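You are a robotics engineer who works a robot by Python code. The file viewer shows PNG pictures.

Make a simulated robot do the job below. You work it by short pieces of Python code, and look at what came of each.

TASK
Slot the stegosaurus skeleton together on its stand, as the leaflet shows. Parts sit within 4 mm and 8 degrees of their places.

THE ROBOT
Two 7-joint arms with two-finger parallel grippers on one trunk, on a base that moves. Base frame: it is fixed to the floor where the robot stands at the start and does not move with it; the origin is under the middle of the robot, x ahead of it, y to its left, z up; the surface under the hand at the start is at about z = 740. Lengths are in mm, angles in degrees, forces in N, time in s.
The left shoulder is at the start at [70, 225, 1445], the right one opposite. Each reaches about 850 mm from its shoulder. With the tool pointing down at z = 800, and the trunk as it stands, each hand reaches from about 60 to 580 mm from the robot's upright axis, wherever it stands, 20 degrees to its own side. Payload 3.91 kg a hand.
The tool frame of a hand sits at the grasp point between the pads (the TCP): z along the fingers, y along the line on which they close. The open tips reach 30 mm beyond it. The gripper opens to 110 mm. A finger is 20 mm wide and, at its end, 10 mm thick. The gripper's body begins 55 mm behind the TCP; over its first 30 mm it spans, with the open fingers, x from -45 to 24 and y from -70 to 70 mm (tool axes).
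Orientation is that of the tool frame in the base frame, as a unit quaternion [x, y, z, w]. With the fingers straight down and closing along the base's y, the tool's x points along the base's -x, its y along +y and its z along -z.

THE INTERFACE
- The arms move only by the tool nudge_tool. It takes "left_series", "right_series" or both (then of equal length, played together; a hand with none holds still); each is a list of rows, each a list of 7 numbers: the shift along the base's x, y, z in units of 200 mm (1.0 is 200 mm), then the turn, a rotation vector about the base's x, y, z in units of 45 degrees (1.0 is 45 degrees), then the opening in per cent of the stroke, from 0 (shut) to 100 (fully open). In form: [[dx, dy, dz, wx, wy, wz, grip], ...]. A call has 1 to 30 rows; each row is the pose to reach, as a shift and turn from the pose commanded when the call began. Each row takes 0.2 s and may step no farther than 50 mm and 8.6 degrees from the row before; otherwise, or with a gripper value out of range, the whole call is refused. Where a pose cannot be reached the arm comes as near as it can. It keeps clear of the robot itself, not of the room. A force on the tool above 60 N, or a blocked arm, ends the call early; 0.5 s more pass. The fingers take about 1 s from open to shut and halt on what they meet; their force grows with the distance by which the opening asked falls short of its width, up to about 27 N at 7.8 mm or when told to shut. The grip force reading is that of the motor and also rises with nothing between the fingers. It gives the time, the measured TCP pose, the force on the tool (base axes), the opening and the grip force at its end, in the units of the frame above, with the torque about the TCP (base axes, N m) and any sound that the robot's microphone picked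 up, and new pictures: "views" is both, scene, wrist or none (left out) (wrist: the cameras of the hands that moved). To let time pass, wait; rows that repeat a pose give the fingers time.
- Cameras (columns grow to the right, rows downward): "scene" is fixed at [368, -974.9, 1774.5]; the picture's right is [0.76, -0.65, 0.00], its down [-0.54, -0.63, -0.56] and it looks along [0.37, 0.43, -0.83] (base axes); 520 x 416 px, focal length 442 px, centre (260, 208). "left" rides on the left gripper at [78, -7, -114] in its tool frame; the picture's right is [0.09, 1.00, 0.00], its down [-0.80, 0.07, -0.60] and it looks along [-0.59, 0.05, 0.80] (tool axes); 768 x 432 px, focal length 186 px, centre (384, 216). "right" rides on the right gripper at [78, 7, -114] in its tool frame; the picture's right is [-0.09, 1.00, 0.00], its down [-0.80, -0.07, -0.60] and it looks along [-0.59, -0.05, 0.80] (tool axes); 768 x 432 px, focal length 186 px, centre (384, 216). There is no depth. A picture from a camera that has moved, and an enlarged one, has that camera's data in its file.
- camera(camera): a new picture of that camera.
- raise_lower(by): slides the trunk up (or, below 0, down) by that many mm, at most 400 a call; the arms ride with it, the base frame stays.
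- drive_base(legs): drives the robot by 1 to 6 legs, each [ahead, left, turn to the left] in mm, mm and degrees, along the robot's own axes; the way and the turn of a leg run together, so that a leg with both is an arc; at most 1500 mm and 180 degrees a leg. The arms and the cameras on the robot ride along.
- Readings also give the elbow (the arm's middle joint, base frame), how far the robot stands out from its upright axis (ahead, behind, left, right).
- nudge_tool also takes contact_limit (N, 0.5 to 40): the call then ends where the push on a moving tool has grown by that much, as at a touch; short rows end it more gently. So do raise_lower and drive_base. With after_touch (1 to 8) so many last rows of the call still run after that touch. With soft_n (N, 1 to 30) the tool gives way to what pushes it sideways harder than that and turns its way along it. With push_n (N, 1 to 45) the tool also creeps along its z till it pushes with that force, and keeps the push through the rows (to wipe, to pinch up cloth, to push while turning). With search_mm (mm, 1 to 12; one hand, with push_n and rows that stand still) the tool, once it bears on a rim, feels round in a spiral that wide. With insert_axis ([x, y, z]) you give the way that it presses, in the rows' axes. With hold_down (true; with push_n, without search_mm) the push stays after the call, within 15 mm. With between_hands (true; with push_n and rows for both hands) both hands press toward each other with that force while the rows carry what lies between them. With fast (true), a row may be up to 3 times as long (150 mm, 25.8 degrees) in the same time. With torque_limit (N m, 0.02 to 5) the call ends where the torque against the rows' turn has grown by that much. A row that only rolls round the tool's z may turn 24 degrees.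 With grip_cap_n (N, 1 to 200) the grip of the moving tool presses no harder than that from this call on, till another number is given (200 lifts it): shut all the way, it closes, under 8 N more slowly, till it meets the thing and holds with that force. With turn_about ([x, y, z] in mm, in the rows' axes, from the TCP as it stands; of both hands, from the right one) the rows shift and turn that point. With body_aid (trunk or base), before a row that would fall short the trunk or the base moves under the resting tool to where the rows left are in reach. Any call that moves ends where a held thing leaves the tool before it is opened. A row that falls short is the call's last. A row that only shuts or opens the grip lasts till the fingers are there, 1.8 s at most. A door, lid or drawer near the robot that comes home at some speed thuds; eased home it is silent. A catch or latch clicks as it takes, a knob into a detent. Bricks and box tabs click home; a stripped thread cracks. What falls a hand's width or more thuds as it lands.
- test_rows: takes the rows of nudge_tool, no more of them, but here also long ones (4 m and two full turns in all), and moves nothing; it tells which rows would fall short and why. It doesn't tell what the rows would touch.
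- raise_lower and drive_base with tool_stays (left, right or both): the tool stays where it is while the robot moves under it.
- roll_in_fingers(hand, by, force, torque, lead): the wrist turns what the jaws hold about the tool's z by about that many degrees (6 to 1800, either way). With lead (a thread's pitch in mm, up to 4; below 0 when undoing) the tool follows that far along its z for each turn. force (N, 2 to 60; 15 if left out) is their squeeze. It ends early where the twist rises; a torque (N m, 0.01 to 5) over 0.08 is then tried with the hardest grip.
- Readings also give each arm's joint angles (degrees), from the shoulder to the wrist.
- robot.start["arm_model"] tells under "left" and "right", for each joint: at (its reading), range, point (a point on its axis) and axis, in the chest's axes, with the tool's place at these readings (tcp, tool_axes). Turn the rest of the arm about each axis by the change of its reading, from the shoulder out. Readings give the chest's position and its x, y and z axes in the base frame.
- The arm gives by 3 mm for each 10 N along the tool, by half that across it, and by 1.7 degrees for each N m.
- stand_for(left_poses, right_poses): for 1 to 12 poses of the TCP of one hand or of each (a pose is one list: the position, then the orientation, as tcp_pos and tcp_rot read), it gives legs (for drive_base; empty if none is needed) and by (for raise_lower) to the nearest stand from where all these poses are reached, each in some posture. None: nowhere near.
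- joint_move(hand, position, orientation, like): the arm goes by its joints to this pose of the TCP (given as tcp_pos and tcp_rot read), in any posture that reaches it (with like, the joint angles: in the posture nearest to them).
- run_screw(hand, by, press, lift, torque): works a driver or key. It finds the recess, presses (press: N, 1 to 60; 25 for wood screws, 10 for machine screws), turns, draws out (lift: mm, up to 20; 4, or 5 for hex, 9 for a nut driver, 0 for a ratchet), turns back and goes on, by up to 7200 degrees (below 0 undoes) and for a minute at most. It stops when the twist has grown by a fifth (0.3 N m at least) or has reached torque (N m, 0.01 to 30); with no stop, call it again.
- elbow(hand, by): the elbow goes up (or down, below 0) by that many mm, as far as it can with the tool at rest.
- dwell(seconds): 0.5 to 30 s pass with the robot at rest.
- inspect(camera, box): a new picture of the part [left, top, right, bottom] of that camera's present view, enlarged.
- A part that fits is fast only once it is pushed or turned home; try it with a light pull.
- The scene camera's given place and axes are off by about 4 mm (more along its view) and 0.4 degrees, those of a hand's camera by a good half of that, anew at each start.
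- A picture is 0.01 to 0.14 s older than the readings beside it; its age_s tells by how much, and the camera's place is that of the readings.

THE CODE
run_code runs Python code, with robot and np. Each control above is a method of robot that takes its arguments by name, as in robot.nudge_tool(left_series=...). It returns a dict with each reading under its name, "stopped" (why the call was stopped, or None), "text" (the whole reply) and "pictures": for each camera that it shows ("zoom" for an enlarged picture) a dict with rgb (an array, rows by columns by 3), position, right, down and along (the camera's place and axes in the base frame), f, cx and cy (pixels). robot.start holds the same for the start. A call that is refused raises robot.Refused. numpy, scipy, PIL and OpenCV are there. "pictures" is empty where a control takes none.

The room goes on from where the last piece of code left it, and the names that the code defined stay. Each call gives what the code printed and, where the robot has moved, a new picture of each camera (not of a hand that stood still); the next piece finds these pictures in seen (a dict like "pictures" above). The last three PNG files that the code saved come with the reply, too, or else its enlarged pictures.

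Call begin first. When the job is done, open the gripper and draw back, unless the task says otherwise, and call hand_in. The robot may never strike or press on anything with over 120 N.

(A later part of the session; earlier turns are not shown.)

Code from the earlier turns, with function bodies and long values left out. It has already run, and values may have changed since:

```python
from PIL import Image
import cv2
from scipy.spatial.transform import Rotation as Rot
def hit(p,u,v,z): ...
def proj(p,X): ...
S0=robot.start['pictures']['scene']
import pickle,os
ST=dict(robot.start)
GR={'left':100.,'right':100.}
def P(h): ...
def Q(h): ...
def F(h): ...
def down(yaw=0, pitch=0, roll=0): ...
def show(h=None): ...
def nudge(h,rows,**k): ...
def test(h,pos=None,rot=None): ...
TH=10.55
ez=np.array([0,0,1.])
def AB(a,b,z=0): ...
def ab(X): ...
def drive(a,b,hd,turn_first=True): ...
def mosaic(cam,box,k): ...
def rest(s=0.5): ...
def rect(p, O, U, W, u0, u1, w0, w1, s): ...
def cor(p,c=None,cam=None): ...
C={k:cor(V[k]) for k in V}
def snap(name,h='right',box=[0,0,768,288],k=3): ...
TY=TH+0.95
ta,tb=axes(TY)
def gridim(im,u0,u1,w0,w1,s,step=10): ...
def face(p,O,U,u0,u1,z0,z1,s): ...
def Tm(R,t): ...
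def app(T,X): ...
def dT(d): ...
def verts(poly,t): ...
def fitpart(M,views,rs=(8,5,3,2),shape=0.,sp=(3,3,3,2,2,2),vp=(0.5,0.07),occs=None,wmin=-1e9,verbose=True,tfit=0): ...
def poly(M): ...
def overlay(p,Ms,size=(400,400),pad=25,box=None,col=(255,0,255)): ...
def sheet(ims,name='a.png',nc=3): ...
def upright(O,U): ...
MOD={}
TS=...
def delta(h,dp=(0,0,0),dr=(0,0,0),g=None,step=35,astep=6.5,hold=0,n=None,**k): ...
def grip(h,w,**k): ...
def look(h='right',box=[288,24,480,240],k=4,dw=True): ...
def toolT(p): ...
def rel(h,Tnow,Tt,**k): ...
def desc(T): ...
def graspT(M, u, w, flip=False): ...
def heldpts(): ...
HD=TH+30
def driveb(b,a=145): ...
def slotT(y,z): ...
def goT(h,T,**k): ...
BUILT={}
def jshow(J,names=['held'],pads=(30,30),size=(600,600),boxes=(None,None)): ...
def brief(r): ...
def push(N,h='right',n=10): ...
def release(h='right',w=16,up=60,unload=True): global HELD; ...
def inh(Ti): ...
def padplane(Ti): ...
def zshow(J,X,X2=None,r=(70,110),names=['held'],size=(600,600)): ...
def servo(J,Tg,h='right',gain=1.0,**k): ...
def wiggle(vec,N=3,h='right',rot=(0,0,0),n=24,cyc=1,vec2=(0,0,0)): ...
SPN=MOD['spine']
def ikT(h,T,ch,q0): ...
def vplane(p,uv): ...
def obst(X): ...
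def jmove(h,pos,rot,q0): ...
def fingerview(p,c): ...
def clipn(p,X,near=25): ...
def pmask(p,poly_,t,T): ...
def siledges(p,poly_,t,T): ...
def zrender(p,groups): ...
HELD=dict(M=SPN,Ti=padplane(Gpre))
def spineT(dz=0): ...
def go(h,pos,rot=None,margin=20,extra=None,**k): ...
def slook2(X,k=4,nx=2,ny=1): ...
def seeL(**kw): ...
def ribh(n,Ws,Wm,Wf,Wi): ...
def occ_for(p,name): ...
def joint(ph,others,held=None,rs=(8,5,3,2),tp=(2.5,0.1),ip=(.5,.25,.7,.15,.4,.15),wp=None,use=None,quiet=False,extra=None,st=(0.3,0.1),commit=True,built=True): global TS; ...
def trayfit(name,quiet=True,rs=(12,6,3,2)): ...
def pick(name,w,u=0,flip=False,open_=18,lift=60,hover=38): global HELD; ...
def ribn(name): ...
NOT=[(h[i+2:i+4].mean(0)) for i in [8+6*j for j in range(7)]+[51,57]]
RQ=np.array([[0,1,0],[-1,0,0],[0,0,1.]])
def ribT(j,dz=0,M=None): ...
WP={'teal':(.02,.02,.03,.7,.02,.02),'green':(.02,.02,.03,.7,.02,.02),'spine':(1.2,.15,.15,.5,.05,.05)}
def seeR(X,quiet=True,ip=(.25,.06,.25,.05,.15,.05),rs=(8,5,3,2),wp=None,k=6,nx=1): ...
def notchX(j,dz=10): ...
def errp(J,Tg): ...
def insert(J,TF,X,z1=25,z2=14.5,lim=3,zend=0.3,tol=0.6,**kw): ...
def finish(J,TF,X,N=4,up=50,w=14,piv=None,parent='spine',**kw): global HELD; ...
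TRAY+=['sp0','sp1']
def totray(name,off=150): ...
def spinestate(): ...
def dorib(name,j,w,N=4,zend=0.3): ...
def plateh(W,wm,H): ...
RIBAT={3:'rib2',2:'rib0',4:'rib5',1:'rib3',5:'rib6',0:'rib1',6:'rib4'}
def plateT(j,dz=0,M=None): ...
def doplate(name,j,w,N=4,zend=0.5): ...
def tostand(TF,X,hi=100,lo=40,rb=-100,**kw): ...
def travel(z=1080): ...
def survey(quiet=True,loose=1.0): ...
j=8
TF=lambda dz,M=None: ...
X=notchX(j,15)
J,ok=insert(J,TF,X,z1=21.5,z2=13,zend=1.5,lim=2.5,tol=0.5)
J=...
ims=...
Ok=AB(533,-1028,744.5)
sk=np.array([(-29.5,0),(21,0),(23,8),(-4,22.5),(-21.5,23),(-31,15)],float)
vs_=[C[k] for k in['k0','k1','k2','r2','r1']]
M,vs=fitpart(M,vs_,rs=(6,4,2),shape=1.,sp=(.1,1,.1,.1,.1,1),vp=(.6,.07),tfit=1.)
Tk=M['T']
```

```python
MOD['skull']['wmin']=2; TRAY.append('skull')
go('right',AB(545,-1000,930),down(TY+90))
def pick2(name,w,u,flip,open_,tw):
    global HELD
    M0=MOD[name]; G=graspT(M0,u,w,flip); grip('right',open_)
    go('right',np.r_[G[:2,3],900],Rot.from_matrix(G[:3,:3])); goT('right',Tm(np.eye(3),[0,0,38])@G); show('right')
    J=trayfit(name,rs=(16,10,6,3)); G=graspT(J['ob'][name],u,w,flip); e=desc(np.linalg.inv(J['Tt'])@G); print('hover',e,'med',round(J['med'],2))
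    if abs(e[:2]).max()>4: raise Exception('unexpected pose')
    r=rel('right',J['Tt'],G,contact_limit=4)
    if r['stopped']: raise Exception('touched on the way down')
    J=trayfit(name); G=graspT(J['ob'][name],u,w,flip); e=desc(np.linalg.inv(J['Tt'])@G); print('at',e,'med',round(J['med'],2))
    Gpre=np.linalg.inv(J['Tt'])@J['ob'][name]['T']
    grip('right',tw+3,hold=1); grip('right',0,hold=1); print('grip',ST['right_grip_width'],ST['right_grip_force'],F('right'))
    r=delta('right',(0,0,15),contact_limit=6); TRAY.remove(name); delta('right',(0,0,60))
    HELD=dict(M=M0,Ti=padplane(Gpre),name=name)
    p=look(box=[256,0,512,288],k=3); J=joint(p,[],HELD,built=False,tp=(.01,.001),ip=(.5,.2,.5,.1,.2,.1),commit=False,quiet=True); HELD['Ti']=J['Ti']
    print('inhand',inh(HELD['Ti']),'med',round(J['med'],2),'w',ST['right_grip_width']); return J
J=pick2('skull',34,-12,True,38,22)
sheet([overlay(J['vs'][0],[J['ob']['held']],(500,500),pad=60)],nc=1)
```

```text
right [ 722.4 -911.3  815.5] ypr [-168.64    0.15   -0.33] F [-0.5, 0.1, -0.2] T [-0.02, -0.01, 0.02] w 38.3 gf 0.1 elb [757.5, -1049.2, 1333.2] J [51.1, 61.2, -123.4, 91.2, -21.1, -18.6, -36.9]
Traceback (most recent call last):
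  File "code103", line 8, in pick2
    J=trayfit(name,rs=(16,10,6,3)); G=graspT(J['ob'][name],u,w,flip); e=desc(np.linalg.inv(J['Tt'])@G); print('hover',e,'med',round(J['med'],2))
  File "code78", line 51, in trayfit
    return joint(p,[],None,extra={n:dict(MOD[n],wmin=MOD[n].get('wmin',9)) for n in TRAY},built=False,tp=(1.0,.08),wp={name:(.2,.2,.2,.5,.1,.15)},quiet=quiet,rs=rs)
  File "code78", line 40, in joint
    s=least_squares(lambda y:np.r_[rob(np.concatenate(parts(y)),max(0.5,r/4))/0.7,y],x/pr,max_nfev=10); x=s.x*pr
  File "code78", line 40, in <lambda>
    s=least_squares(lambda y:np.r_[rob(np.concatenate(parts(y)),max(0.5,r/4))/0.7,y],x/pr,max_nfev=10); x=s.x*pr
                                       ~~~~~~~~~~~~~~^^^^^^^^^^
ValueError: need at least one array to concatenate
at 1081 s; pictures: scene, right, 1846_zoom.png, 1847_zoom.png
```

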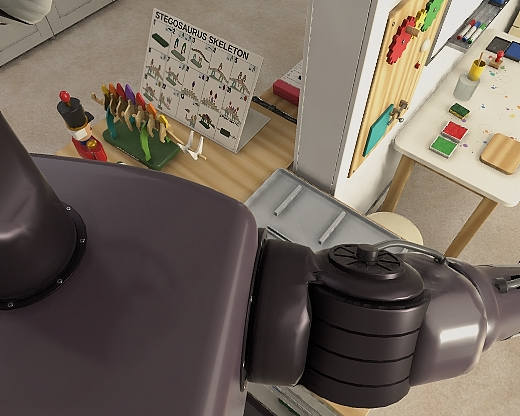

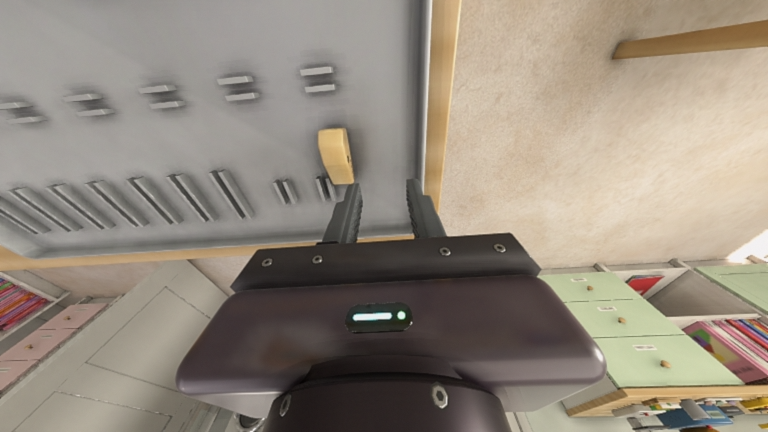

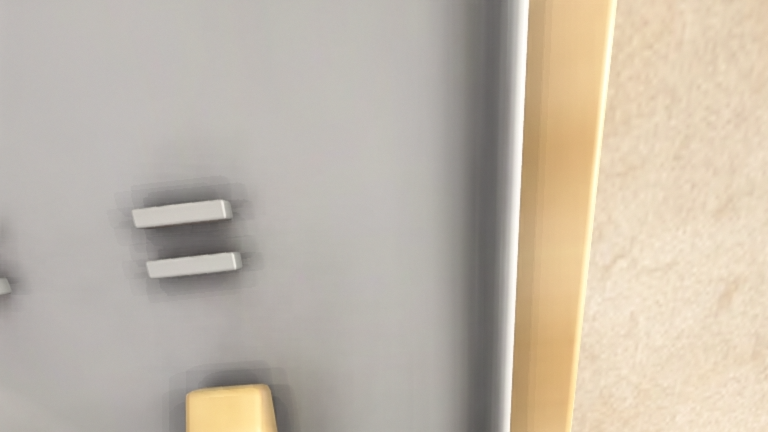

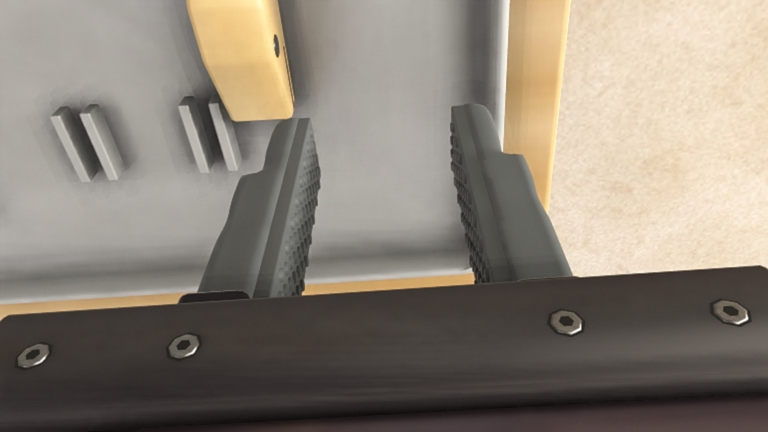

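```python
show('right')
p=look(box=[256,0,512,288],k=3)
A_=hit(p,228,388,765); B_=hit(p,262,552,751); print(ab(A_),ab(B_))
U_=B_-A_; U_[2]=0; U_/=np.linalg.norm(U_)
M=dict(MOD['skull']); M['T']=upright(np.r_[(B_-22*U_)[:2],744.4],U_)
M,vs=fitpart(M,[p],rs=(20,14,8,4,2),sp=(4,4,.2,.1,.1,6),vp=(.4,.05)); print(ab(M['T'][:3,3]),desc(M['T']))
s=cor(mosaic('scene',[40,40,248,206.4],5))
sheet([overlay(vs[0],[M],(500,500),pad=80),cv2.resize(s['rgb'][100:800,200:1040],(500,500))],nc=2)
```

```text
right [ 722.7 -911.2  815.5] ypr [-168.64    0.15   -0.33] F [0.2, 0.1, 0.1] T [-0.03, 0.01, -0.01] w 38.3 gf 0.1 elb [757.5, -1049.2, 1333.2] J [51.2, 61.2, -123.4, 91.2, -21.1, -18.6, -36.9]
[ 592.09512048 -989.20020444  765.        ] [ 535.92226186 -984.93846459  751.        ]
n [105] med px [0.24] d [-2.48 -0.87  0.1  -0.02 -0.01  3.84  0.  ]
[ 560.40117463 -985.9181272   744.49856768] [ 731.44 -866.65  744.5    -0.02    0.03 -169.95]
at 1082 s; pictures: scene, a.png
```

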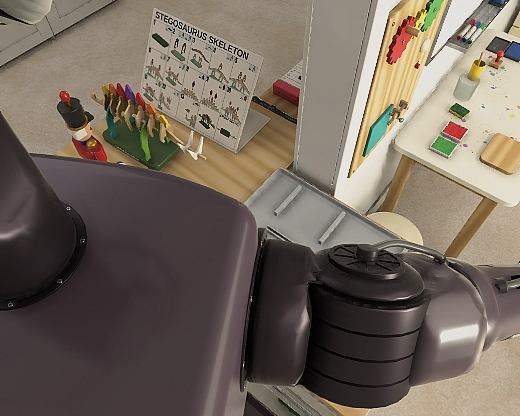

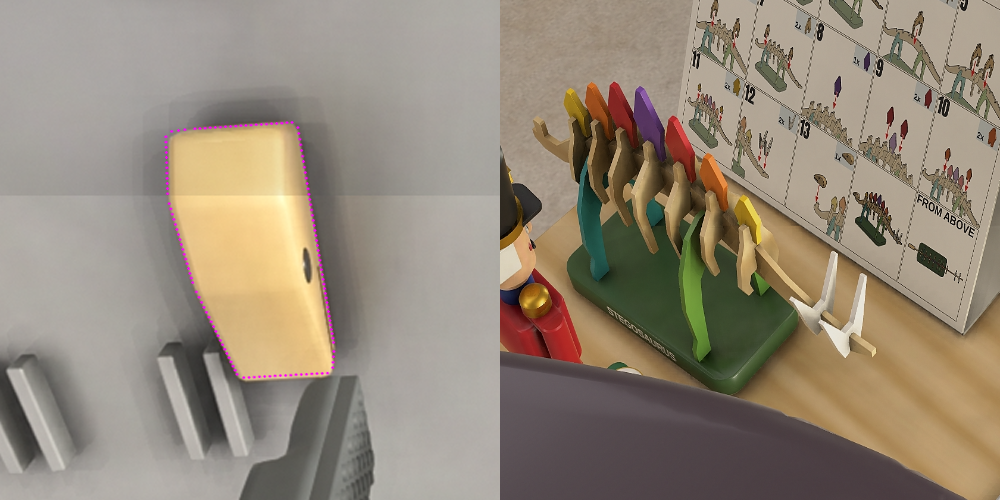

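```python
MOD['skull']=M
delta('right',(0,0,40))
J=pick2('skull',34,-12,True,38,22)
sheet([overlay(J['vs'][0],[J['ob']['held']],(500,500),pad=60)],nc=1)
```

```text
right [ 743.2 -865.7  814.2] ypr [-170.02    0.32    0.26] F [0.1, 0.4, 0.1] T [0.0, 0.0, -0.01] w 38.3 gf 0.0 elb [766.6, -1015.6, 1323.8] J [53.9, 55.1, -121.4, 86.9, -27.0, -17.3, -31.1]
hover [ 1.05 -0.76 33.69  0.29 -0.27 -0.11] med 0.12
at [-0.15 -1.58  1.41 -0.08 -0.05  0.29] med 0.12
grip 21.4 27.2 [-0.5  0.2  0.8]
inhand [-10.77   0.08  35.05  -0.01  -0.27  -0.08] med 0.35 w 21.4
at 1092 s; pictures: scene, right, a.png
```

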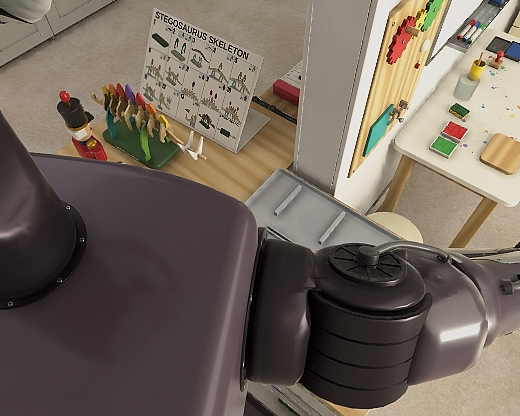

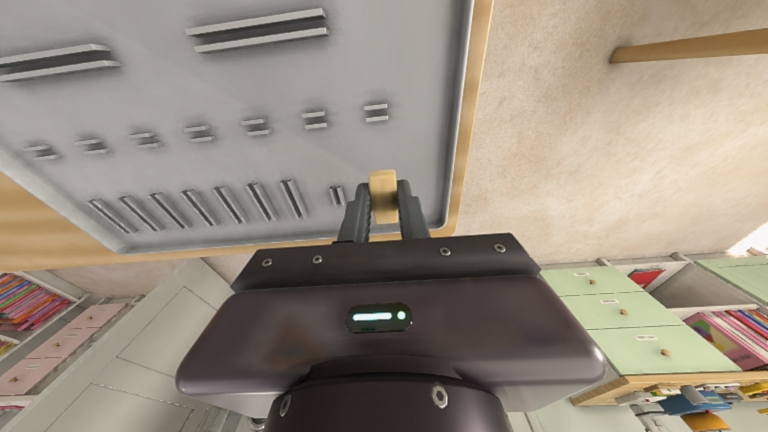

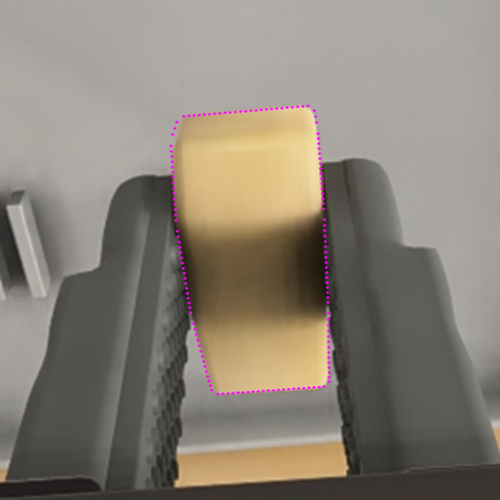

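```python
go('right',AB(560,-900,1020),down(TH+110),extra=heldpts()); show(); print(ab(P('left')))
test('right',AB(480,-720,1020),down(TH+110,-90))
test('left',AB(290,-470,1120),down(TH+195))
```

```text
left [ 210.8 -291.9 1183.9] ypr [140.99  -0.07   0.15] F [0.1, -0.3, -0.2] T [0.03, -0.03, -0.02] w 21.6 gf 0.1 elb [-29.1, -427.6, 1529.7] J [45.3, 115.0, -56.2, 129.1, -72.9, 8.3, -149.2]
right [ 716.7 -782.9 1022.2] ypr [120.25  -0.11  -0.2 ] F [-0.4, 0.7, -0.5] T [0.0, -0.02, 0.0] w 21.4 gf 27.1 elb [773.2, -1047.9, 1389.3] J [69.2, 66.0, -101.1, 120.7, -67.1, -22.5, 61.6]
[ 153.79153705 -325.56168867 1183.9       ]
every row is in reach
every row is in reach
at 1094 s; pictures: scene, right
```

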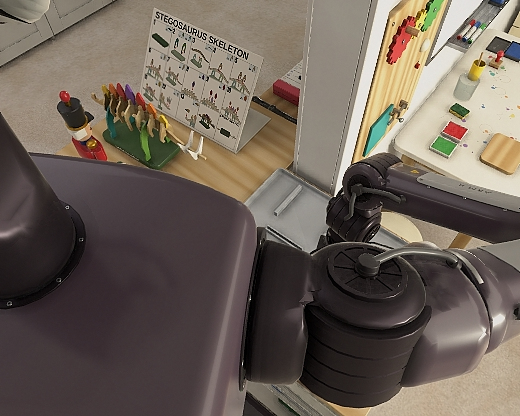

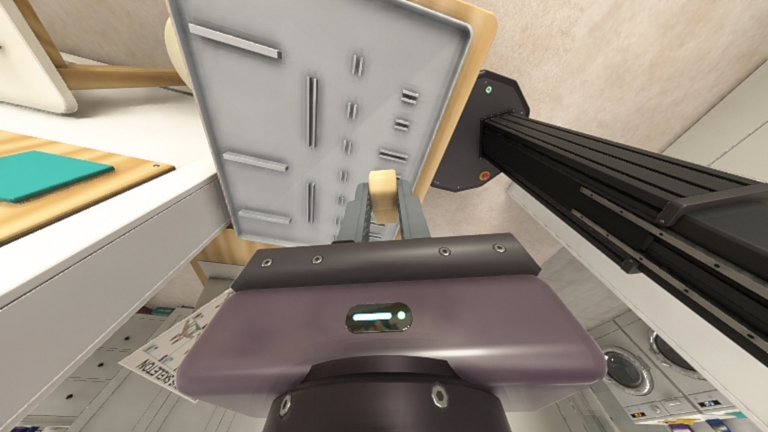

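```python
LPARK=(P('left').copy(),Q('left'))
go('left',AB(290,-470,1120),down(TH+195)); go('right',AB(480,-720,1020),down(TH+110,-90),extra=heldpts(),astep=4.5); show()
p=look(box=[256,0,512,288],k=3); Mh=dict(MOD['skull'],T=toolT(p)@HELD['Ti'])
pl=look('left',box=[256,0,512,144],k=3,dw=False); u,v=proj(cor(dict(robot.camera(camera='left')['pictures']['left'],cam='left')),app(Mh['T'],[-4,0,5])); print(u,v)
pl=look('left',box=[u-64,max(v-36,0),u+64,max(v-36,0)+72],k=6,dw=False)
M2,vs=fitpart(Mh,[pl],rs=(25,15,8,4,2),sp=(2,2,2,.3,.3,.3),vp=(.5,.2)); T2=M2['T']
sheet([overlay(vs[0],[M2],(600,400),pad=40),gridim(rect(vs[0],T2[:3,3],T2[:3,0],T2[:3,1],-35,25,-20,20,10),-35,25,-20,20,10,5)],nc=2)
```

```text
left [ 373.2 -407.2 1120.6] ypr [-154.46   -0.06   -0.25] F [0.0, -0.2, 0.5] T [-0.02, -0.01, 0.0] w 21.6 gf 0.0 elb [161.4, -315.7, 1548.5] J [-47.9, 124.9, 25.9, 136.5, -55.1, -2.9, -38.1]
right [ 601.4 -620.2 1021.1] ypr [ 97.09 -89.59  23.36] F [0.6, 0.8, 0.0] T [-0.05, 0.01, 0.01] w 21.4 gf 27.2 elb [729.0, -1035.0, 1276.8] J [32.5, 52.7, -97.3, 91.9, 19.3, 44.1, 41.3]
702.2544128171664 59.371342414820475
n [362] med px [0.15] d [ 4.94  0.68 -6.43  0.03 -0.17 -0.14  0.  ]
at 1103 s; pictures: scene, right, left, a.png
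```

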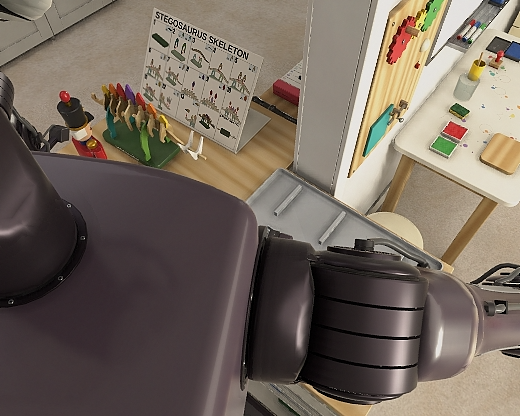

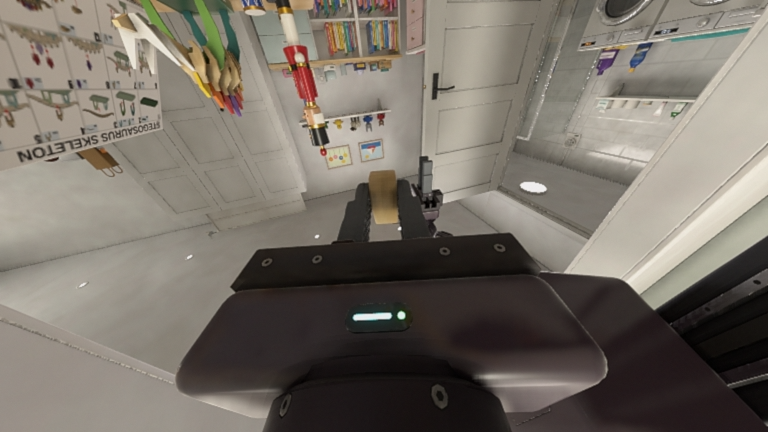

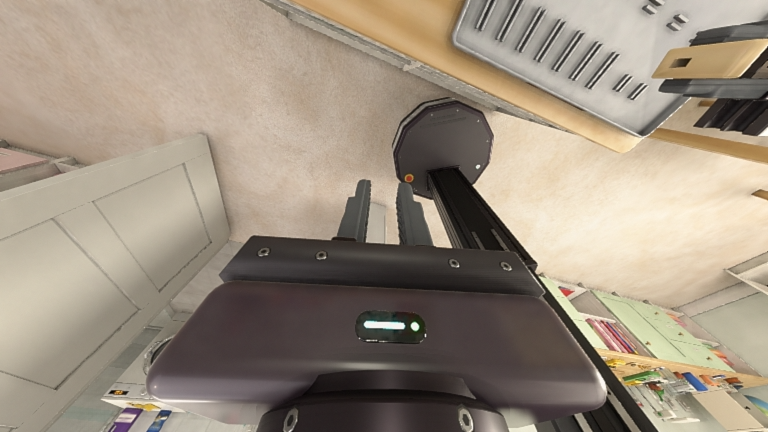

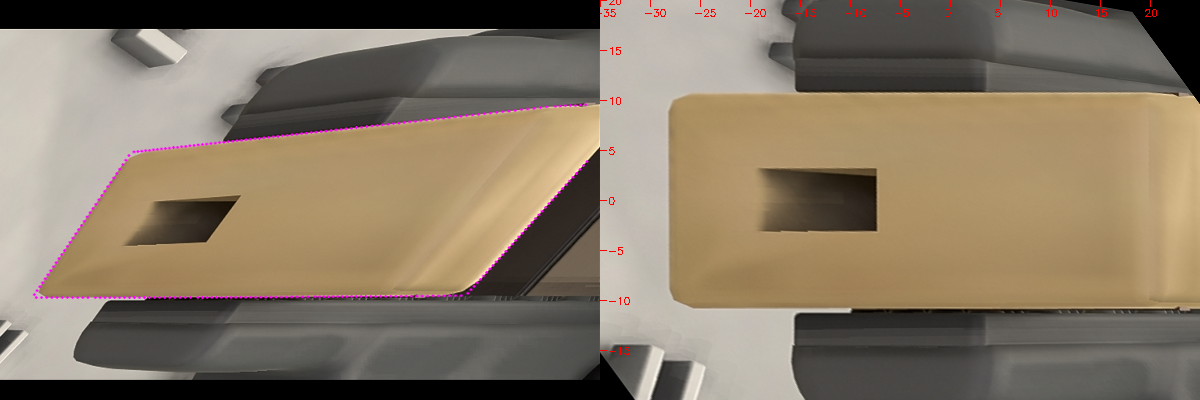

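```python
go('right',AB(560,-900,1020),down(TH+110),extra=heldpts(),astep=4.5); go('left',LPARK[0]); show()
HELD['pt']=[-13.6,0,0.]
def skullT(dz=0,M=None): return BUILT['spine']['T']@Tm(np.diag([-1,-1,1.]),[-189.95,0,-26.1+dz])@dT([13.6,0,0,0,0,0])
go('right',AB(640,-950,1050),down(TH+94),extra=heldpts())
TF=skullT; X=app(BUILT['spine']['T'],[-175,0,0])
WP['spine']=(1.2,.2,.3,.3,.4,.15)
J=tostand(TF,X,lo=40,rb=-60)
zshow(J,X,r=(250,130),names=['held','spine'])
```

```text
left [ 210.5 -294.  1183.9] ypr [-154.46    0.03   -0.11] F [-0.8, -0.1, -0.5] T [0.0, 0.0, 0.0] w 21.6 gf 0.1 elb [12.1, -435.5, 1612.8] J [19.7, 127.3, -44.5, 131.3, -52.4, 13.8, -80.3]
right [ 714.8 -780.8 1019.4] ypr [120.41  -0.08   0.31] F [0.3, 0.2, 0.5] T [0.01, -0.03, 0.0] w 21.4 gf 26.5 elb [776.3, -1041.1, 1391.0] J [70.0, 64.9, -102.7, 119.8, -66.5, -22.0, 61.6]
drive clear [ 70. 222. 139. 307.] 192
drive None [139.6 -62.2] 41.0
nut 225 J [70.9, 26.0, -110.6, 65.1, -56.5, -4.2, 67.8]
hover [-0.87 -0.07 40.   -0.18 -1.04 -0.04] 0.29
at 1122 s; pictures: scene, right, left, a.png
```

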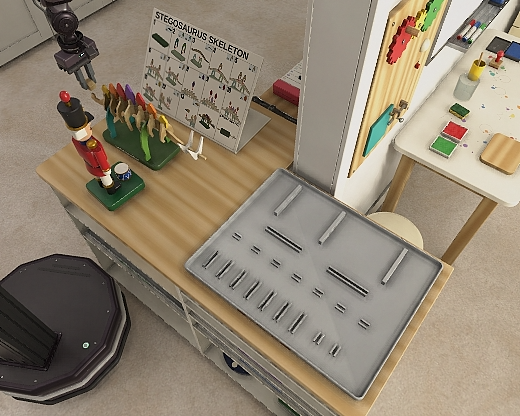

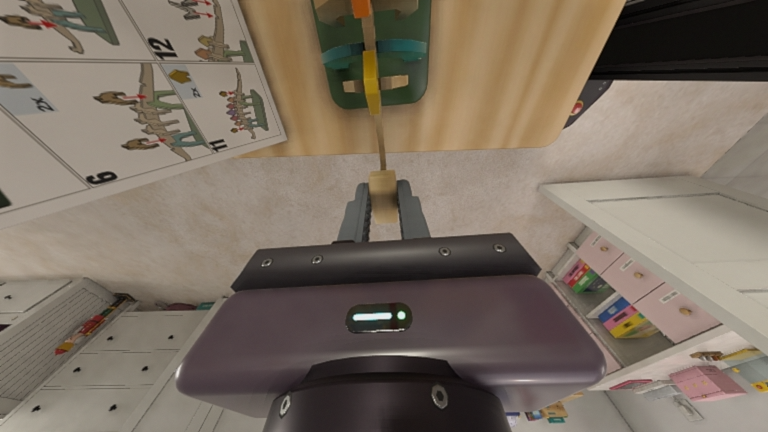

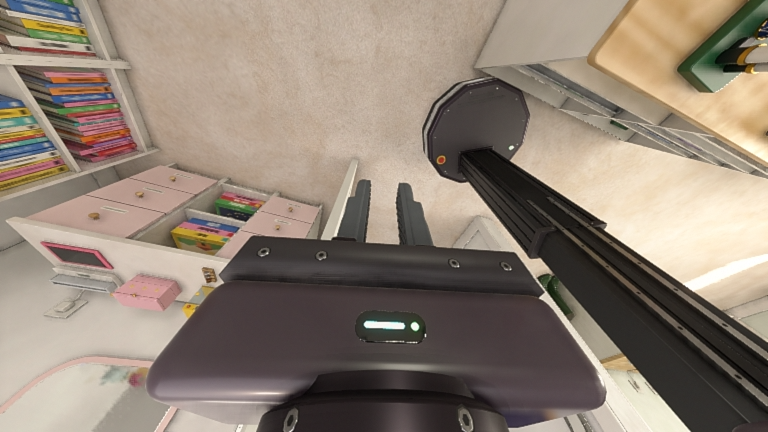

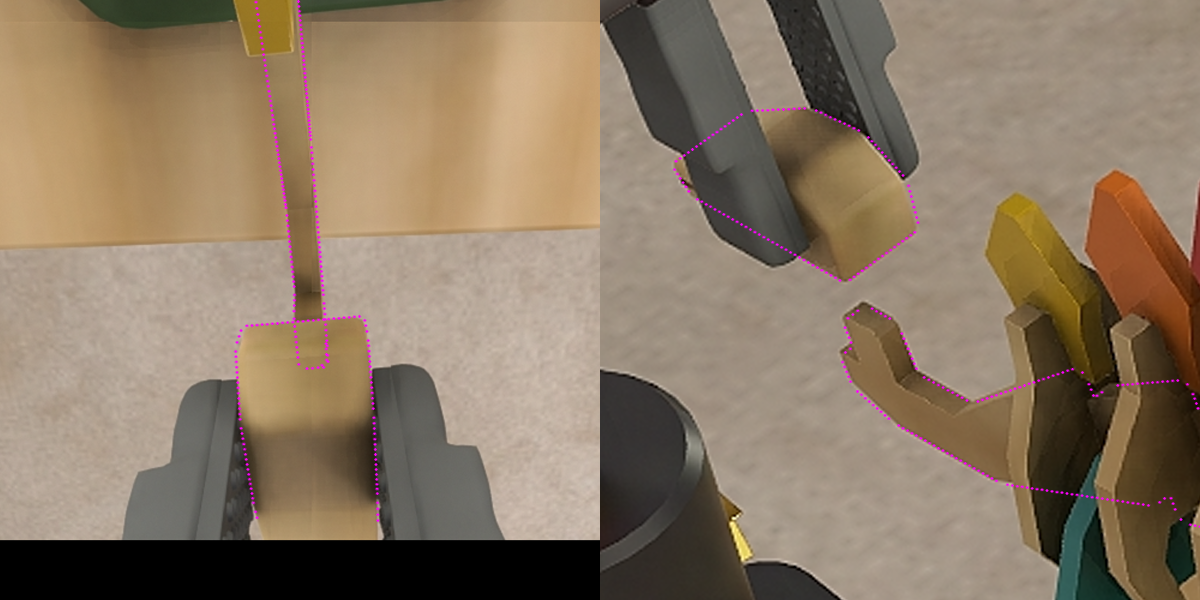

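```python
servo(J,TF(17),contact_limit=2.5); J=seeR(X); e=errp(J,TF(0)); print(e)
for i in range(6):
    if abs(e[0])<0.6 and abs(e[1])<0.25 and abs(e[5])<0.4 and 15.0<e[2]<17.5: break
    servo(J,TF(16.2),gain=0.65); J=seeR(X); e=errp(J,TF(0)); print(e)
Ts0=BUILT['spine']['T'].copy()
def wigdown(dz,amp,vec,n=24,cyc=3,off=np.zeros(3)):
    rows=[list(np.r_[(np.array(vec)*amp*(1-0.6*i/n)*np.sin(2*np.pi*cyc*i/n)+[0,0,-dz*i/n]+off*min(1,i/3))/200,0,0,0,GR['right']]) for i in range(1,n+1)]
    r=nudge('right',rows+[rows[-1]]*3,contact_limit=3); print(brief(r),F('right'),ST['right_ft_torque']); return r
Tg=TF(0)
r=wigdown(e[2]-12.0,0.6,Tg[:3,1],off=-0.5*(e[0]*Tg[:3,0]+e[1]*Tg[:3,1]))
J=seeR(X,wp={'spine':(1.2,.3,.8,.3,1.,.2)}); print(errp(J,TF(0)),'neck moved',app(np.linalg.inv(Ts0)@BUILT['spine']['T'],[-190,0,-12]).round(2)-[-190,0,-12]); spinestate()
zshow(J,X,r=(250,130),names=['held','spine'])
```

```text
[ 0.4   0.22 15.73  0.19  0.2  -0.03]
['t: 1129.3'] [ 0.2  0.2 -0.5] [0.01, 0.0, -0.02]
[-0.71 -0.17 11.98  0.23  0.04 -0.04] neck moved [-0.31 -0.27  0.35]
spine gaps at teal/green 0.93 0.71 [0.11 0.19 0.79 0.02 0.08 0.23] stand [699.41  -2.47  14.32]
at 1130 s; pictures: scene, right, a.png
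```

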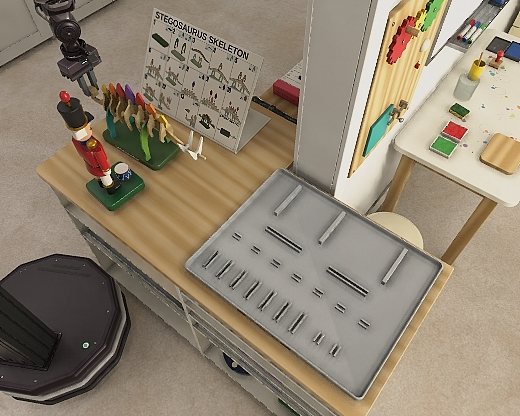

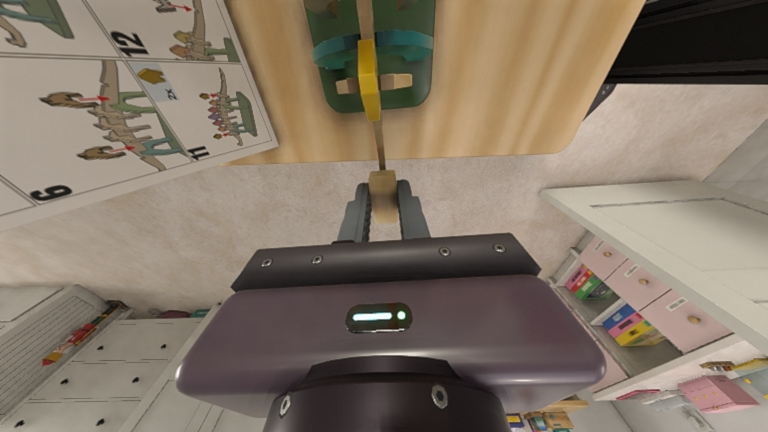

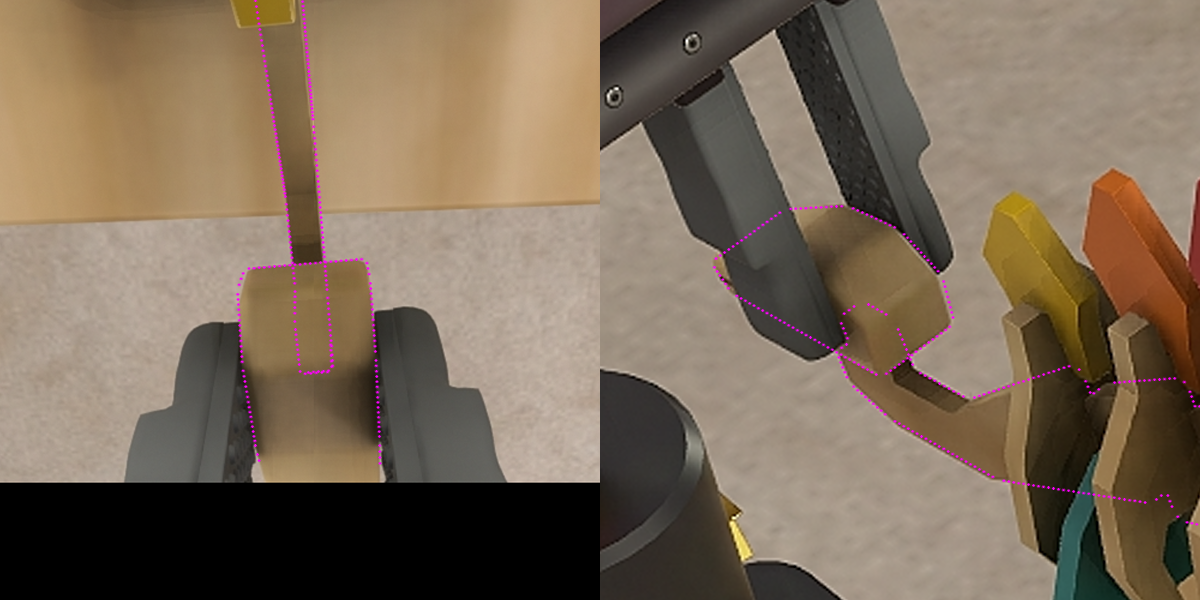

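```python
for dz in (5.5,5.5):
    r=delta('right',(0,0,-dz),n=8,contact_limit=2.2)
    J=seeR(X,wp={'spine':(1.2,.3,.8,.3,1.,.2)}); e=errp(J,TF(0)); nk=app(np.linalg.inv(Ts0)@BUILT['spine']['T'],[-190,0,-12]).round(2)-[-190,0,-12]; print(e,'neck moved',nk,F('right')); spinestate()
    if r['stopped'] or nk[2]<-0.8: break
zshow(J,X,r=(250,130),names=['held','spine'])
```

```text
[-0.88 -0.06  6.68  0.5  -0.05 -0.02] neck moved [ 0.11 -0.15  0.31] [ 1.   0.3 -0.2]
spine gaps at teal/green 0.93 0.77 [0.27 0.31 0.83 0.08 0.06 0.21] stand [699.33  -2.52  14.32]
[-0.12 -0.25 -0.59  0.53  0.55 -0.06] neck moved [ 0.37 -0.24  1.74] [-0.1  0.6  1.1]
spine gaps at teal/green 1.96 1.16 [0.68 0.14 1.46 0.1  0.3  0.22] stand [699.27  -2.87  14.24]
at 1135 s; pictures: scene, right, a.png
```

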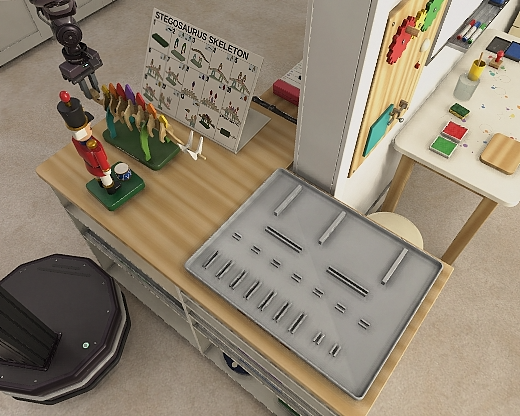

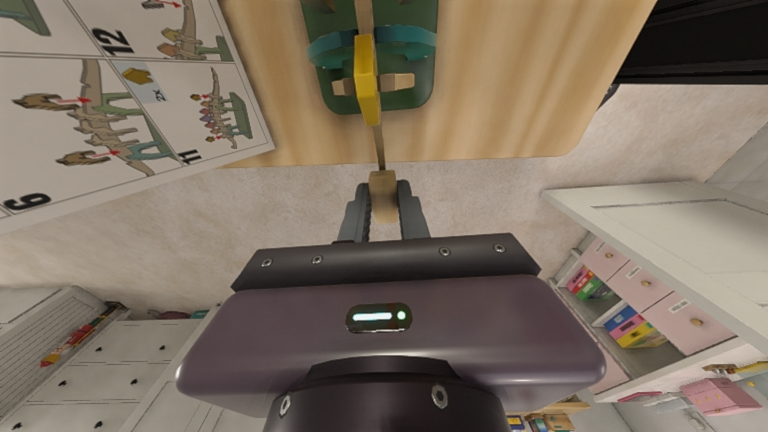

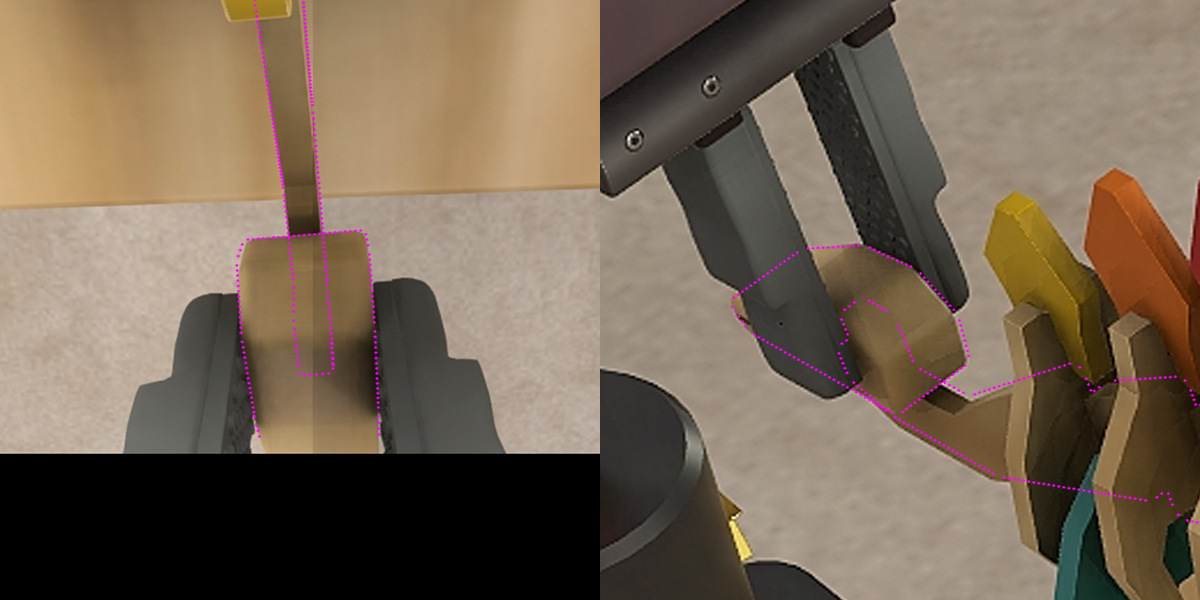

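```python
BUILT['spine']['T'],Tbad=Ts0.copy(),BUILT['spine']['T'].copy()
D=Ts0@np.linalg.inv(Tbad)
for n in BUILT:
    if BUILT[n].get('parent'): BUILT[n]['T']=D@BUILT[n]['T']
BUILT['skull']=dict(MOD['skull'],T=skullT(0.3),piv=(-13.6,0,7),parent='spine',wmin=-1e9)
release(w=34,up=60)
go('right',np.r_[P('right')[:2],1060]); go('right',AB(690,-130,1060),down(60)); go('right',AB(680,-150,1060),down(14.35)); show('right')
def survey(quiet=True,loose=1.0):
    p=look(box=[192,0,576,216],k=4); s=cor(mosaic('scene',[40,40,248,206.4],5))
    wp={'teal':(.1,.1,.3,.7,.1,.1),'green':(.1,.1,.3,.7,.1,.1),'spine':(1.2,.4,.8,.5,.4,.2),**{n:tuple(np.array((.4,.4,.8,1,1,.7))*loose) for n in BUILT if BUILT[n].get('parent')}}
    J=joint(p,[s],None,wp=wp,quiet=quiet,rs=(8,5,3,2),st=(.5,.1)); print('med',J['med']); return J
J=survey(); spinestate()
jshow(J,[n for n in BUILT],size=(700,520),pads=(10,10))
Image.fromarray(J['vs'][1]['rgb'][100:800,150:1040]).save('b.png')
```

```text
open 33.4 [ 0.2 -0.4 -0.5]
right [ 697.7  -22.9 1061.2] ypr [14.7   0.01 -0.11] F [0.5, 0.0, -0.3] T [0.02, -0.02, 0.01] w 33.4 gf 0.1 elb [619.7, -280.9, 1418.6] J [77.9, 69.1, -97.8, 102.2, -72.2, -8.2, 148.6]
med 0.16174426618472942
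spine gaps at teal/green 0.29 -0.19 [-0.1   0.16 -0.01  0.05  0.18  0.05] stand [699.8   -2.48  14.35]
at 1144 s; pictures: scene, right, a.png, b.png
```

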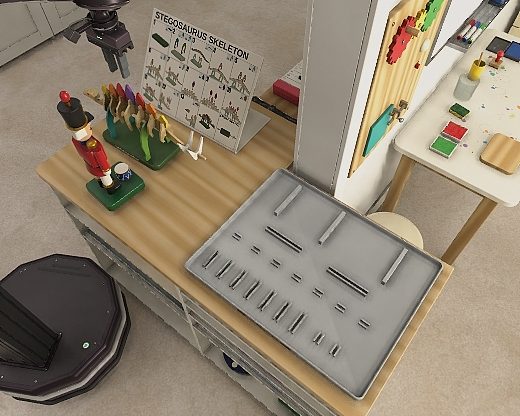

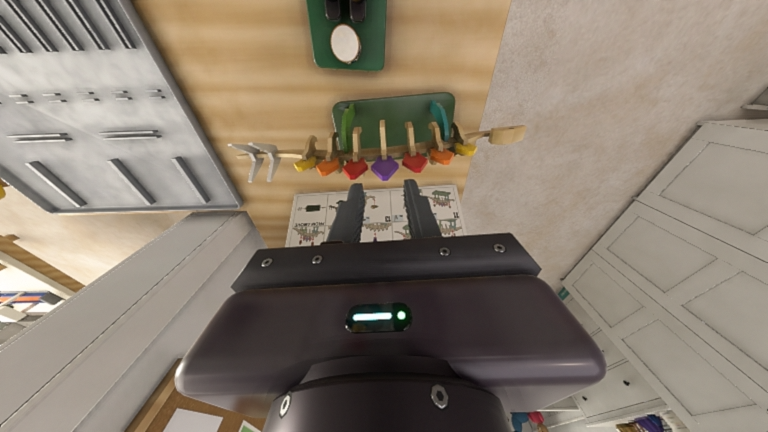

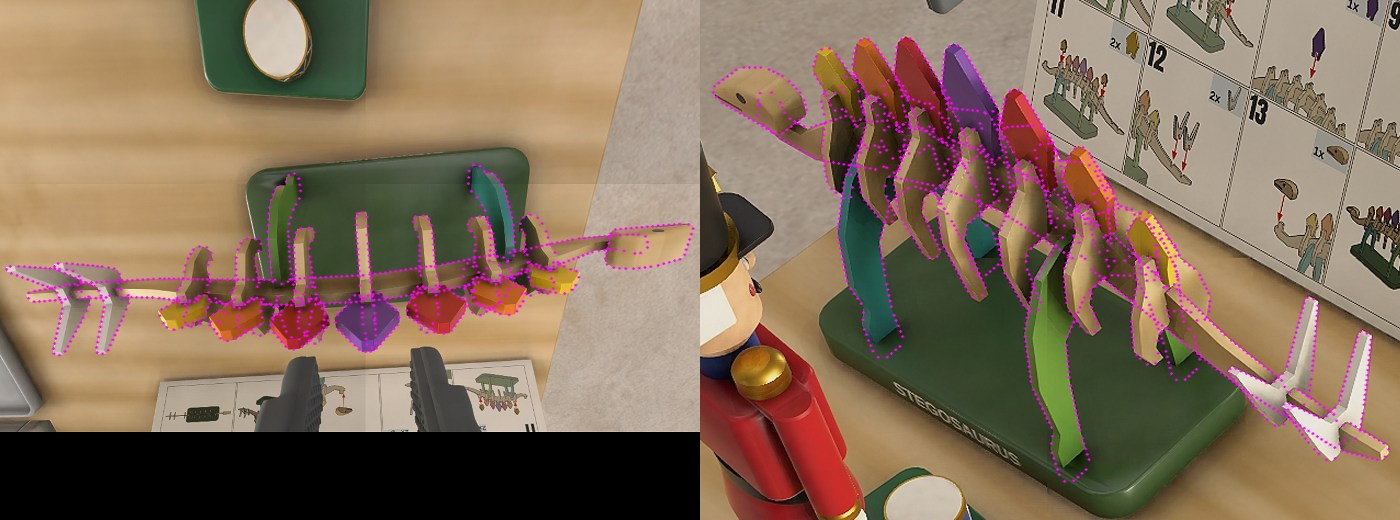

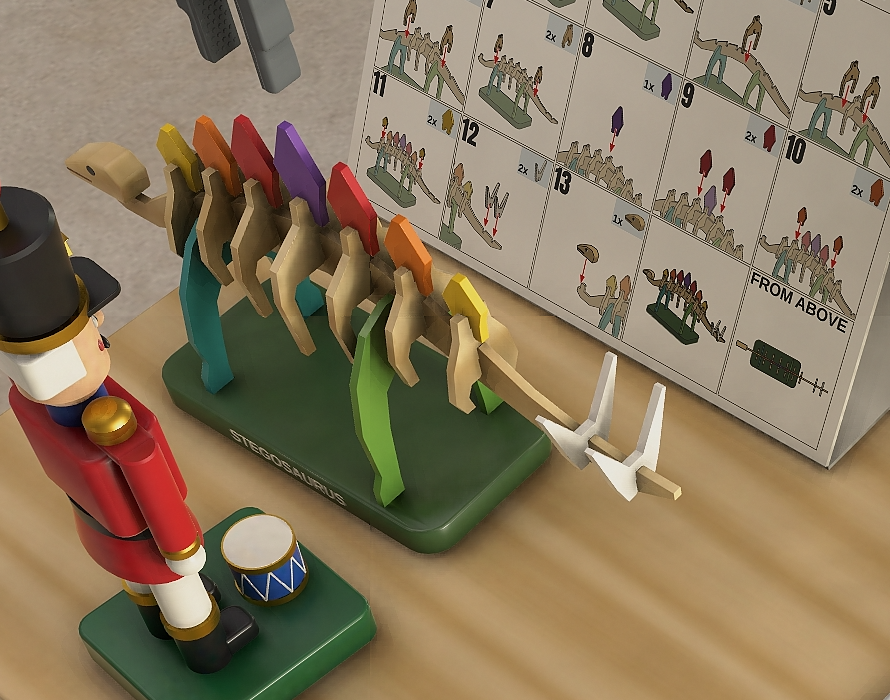

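```python
nom={'teal':slotT(76,-13),'green':slotT(-76,-13.2)}
Sn=TS@Tm(np.array([[0,1,0],[-1,0,0],[0,0,1.]]),[0,-19.0,102.7+6.8]); nom['spine']=Sn
for j,n in list(RIBAT.items())+[(7,'sp0'),(8,'sp1')]: nom[n]=Sn@Tm(RQ,[NOT[j][0],0,NOT[j][1]-BUILT[n]['h'][-1,1]])
for j,n in {3:'pl1',2:'pl3',4:'pl5',1:'pl0',5:'pl6',0:'pl2',6:'pl4'}.items(): nom[n]=Sn@dT([NOT[j][0],0,NOT[j][1]+24-8,0,0,0])
nom['skull']=Sn@Tm(np.diag([-1,-1,1.]),[-189.95,0,-26.4])@dT([13.6,0,0,0,0,0])
for n,T in nom.items():
    M=BUILT[n]; c=np.r_[poly(M).mean(0)[0],0,poly(M).mean(0)[1]]; D=np.linalg.inv(T)@M['T']; Vv=verts(poly(M),M['t'])
    print(n,'centre off',(app(D,c)-c).round(1),'worst corner %.1f'%np.linalg.norm(app(D,Vv)-Vv,axis=1).max(),'deg %.1f'%np.linalg.norm(desc(D)[3:]))
travel(1085); driveb(-480)
go('right',AB(560,-640,1100)); grip('right',110); grip('left',110)
r=drive(-40,-480,HD); show()
s=robot.camera(camera='scene')['pictures']['scene']
Image.fromarray(np.hstack([S0['rgb'],s['rgb']])).save('a.png')
```

```text
teal centre off [0.1 0.  0.2] worst corner 0.3 deg 0.2
green centre off [-0.4  0.1 -0.4] worst corner 0.7 deg 0.3
spine centre off [ 0.1  0.4 -0.1] worst corner 1.6 deg 0.3
rib2 centre off [0.  0.6 0.7] worst corner 1.4 deg 0.9
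rib0 centre off [0.1 0.4 0.6] worst corner 0.8 deg 0.2
rib5 centre off [-0.4  0.2  0.4] worst corner 0.7 deg 0.4
rib3 centre off [-0.   0.2  0.5] worst corner 0.6 deg 0.3
rib6 centre off [-0.4  0.3  0.3] worst corner 0.6 deg 0.2
rib1 centre off [ 0.1 -0.2  0.4] worst corner 1.0 deg 1.0
rib4 centre off [-0.5  0.4  0.1] worst corner 0.8 deg 0.3
sp0 centre off [-0.9  0.2  0.1] worst corner 1.0 deg 0.4
sp1 centre off [-1.1  0.2  0. ] worst corner 1.2 deg 0.3
pl1 centre off [ 0.7 -0.3  0.5] worst corner 1.1 deg 0.6
pl3 centre off [ 0.6 -0.5  0.7] worst corner 1.1 deg 0.1
pl5 centre off [0.1 0.3 0.5] worst corner 0.7 deg 0.4
pl0 centre off [0.3 0.1 0.6] worst corner 0.8 deg 0.8
pl6 centre off [0.5 0.3 0.3] worst corner 0.7 deg 0.4
pl2 centre off [-0.1 -0.5  0.7] worst corner 1.0 deg 0.5
pl4 centre off [0.3 0.4 0.1] worst corner 0.7 deg 0.7
skull centre off [-0.4  0.5  1.4] worst corner 2.6 deg 2.0
drive clear [ 86. 264. 146. 314.] 194
drive None [ 147.5 -482.6] 41.2
drive None [ -38.1 -484.2] 41.0
left [ -41.7   29.9 1183. ] ypr [-154.6     0.3    -0.28] F [-0.9, 0.0, 1.1] T [0.0, -0.03, 0.01] w 110.0 gf 0.1 elb [-237.3, -109.8, 1612.4] J [19.8, 127.3, -44.2, 131.4, -52.7, 13.9, -80.1]
right [ 481.  -561.  1101.8] ypr [24.82  0.17  0.27] F [-0.3, 0.2, 1.4] T [0.03, -0.02, 0.01] w 109.6 gf 0.1 elb [449.3, -833.5, 1443.5] J [75.1, 93.9, -95.2, 134.4, -74.6, -12.7, 144.9]
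at 1157 s; pictures: scene, right, left, a.png
```

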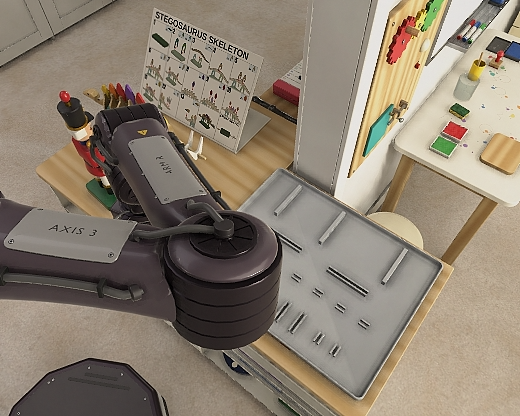

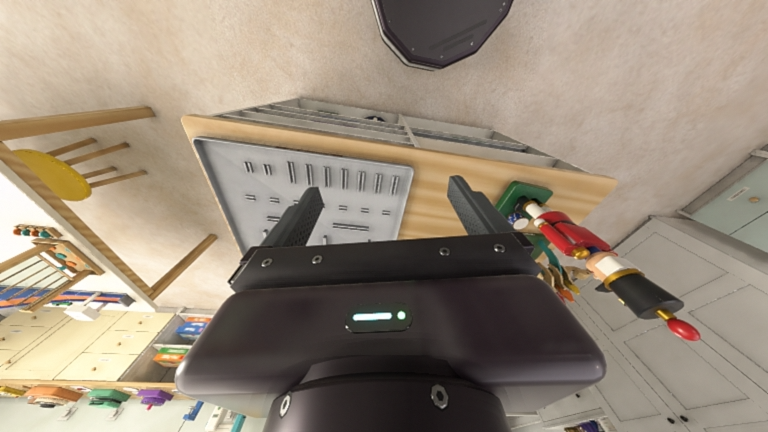

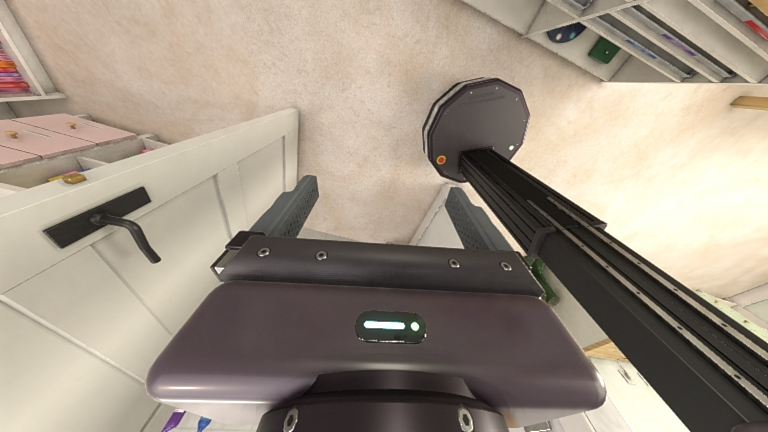

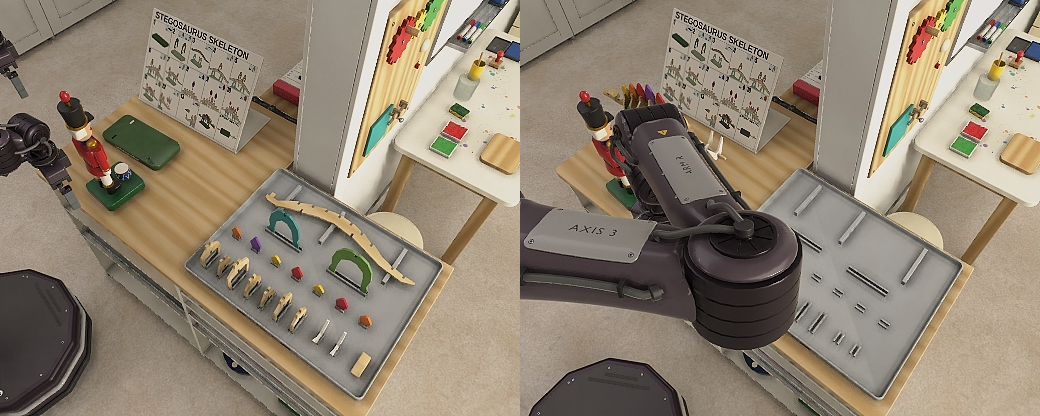

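```python
r=drive(-40,-480,HD-35); rest(3); show('right')
s=slook2(app(BUILT['spine']['T'],[-175,0,-10]),6,1,1); s2=cor(mosaic('scene',[40,40,248,206.4],5))
Mk=dict(BUILT['skull'],T=skullT(0)@dT([-13.6,0,7,0,0,0]),h=MOD['skull']['h']-[-13.6,7])
oc=np.zeros(s['rgb'].shape[:2],'uint8')
M2,vs=fitpart(Mk,[s],rs=(5,3,2),sp=(.25,.15,3,.8,2,.8),vp=(.02,.001),occs=[oc]); print(M2['sd'].round(2))
u,v=proj(s,app(BUILT['spine']['T'],[-185,0,-18]))
Image.fromarray(np.hstack([overlay(s,[M2,BUILT['spine']],(500,500),box=[u-80,v-80,u+80,v+80]),overlay(s,[dict(M2,T=Tm(np.eye(3),[0,0,400])@M2['T'])],(500,500),box=[u-80,v-80,u+80,v+80])])).save('a.png')
Image.fromarray(s2['rgb'][100:800,100:1040]).save('b.png')
```

```text
drive None [ -44.4 -478.8] 5.6
right [ 356.9 -791.  1101.6] ypr [-10.55   0.37   0.31] F [-0.4, -0.3, 0.2] T [0.01, 0.0, -0.02] w 109.6 gf 0.0 elb [170.3, -996.5, 1442.9] J [75.1, 93.9, -95.2, 134.4, -74.6, -12.7, 144.9]
n [57] med px [0.38] d [ 0.03  0.02  0.46  0.03 -1.3  -0.21 -0.  ]
[0.21 0.12 0.23 0.6  0.35 0.33]
at 1162 s; pictures: scene, right, left, a.png, b.png
```

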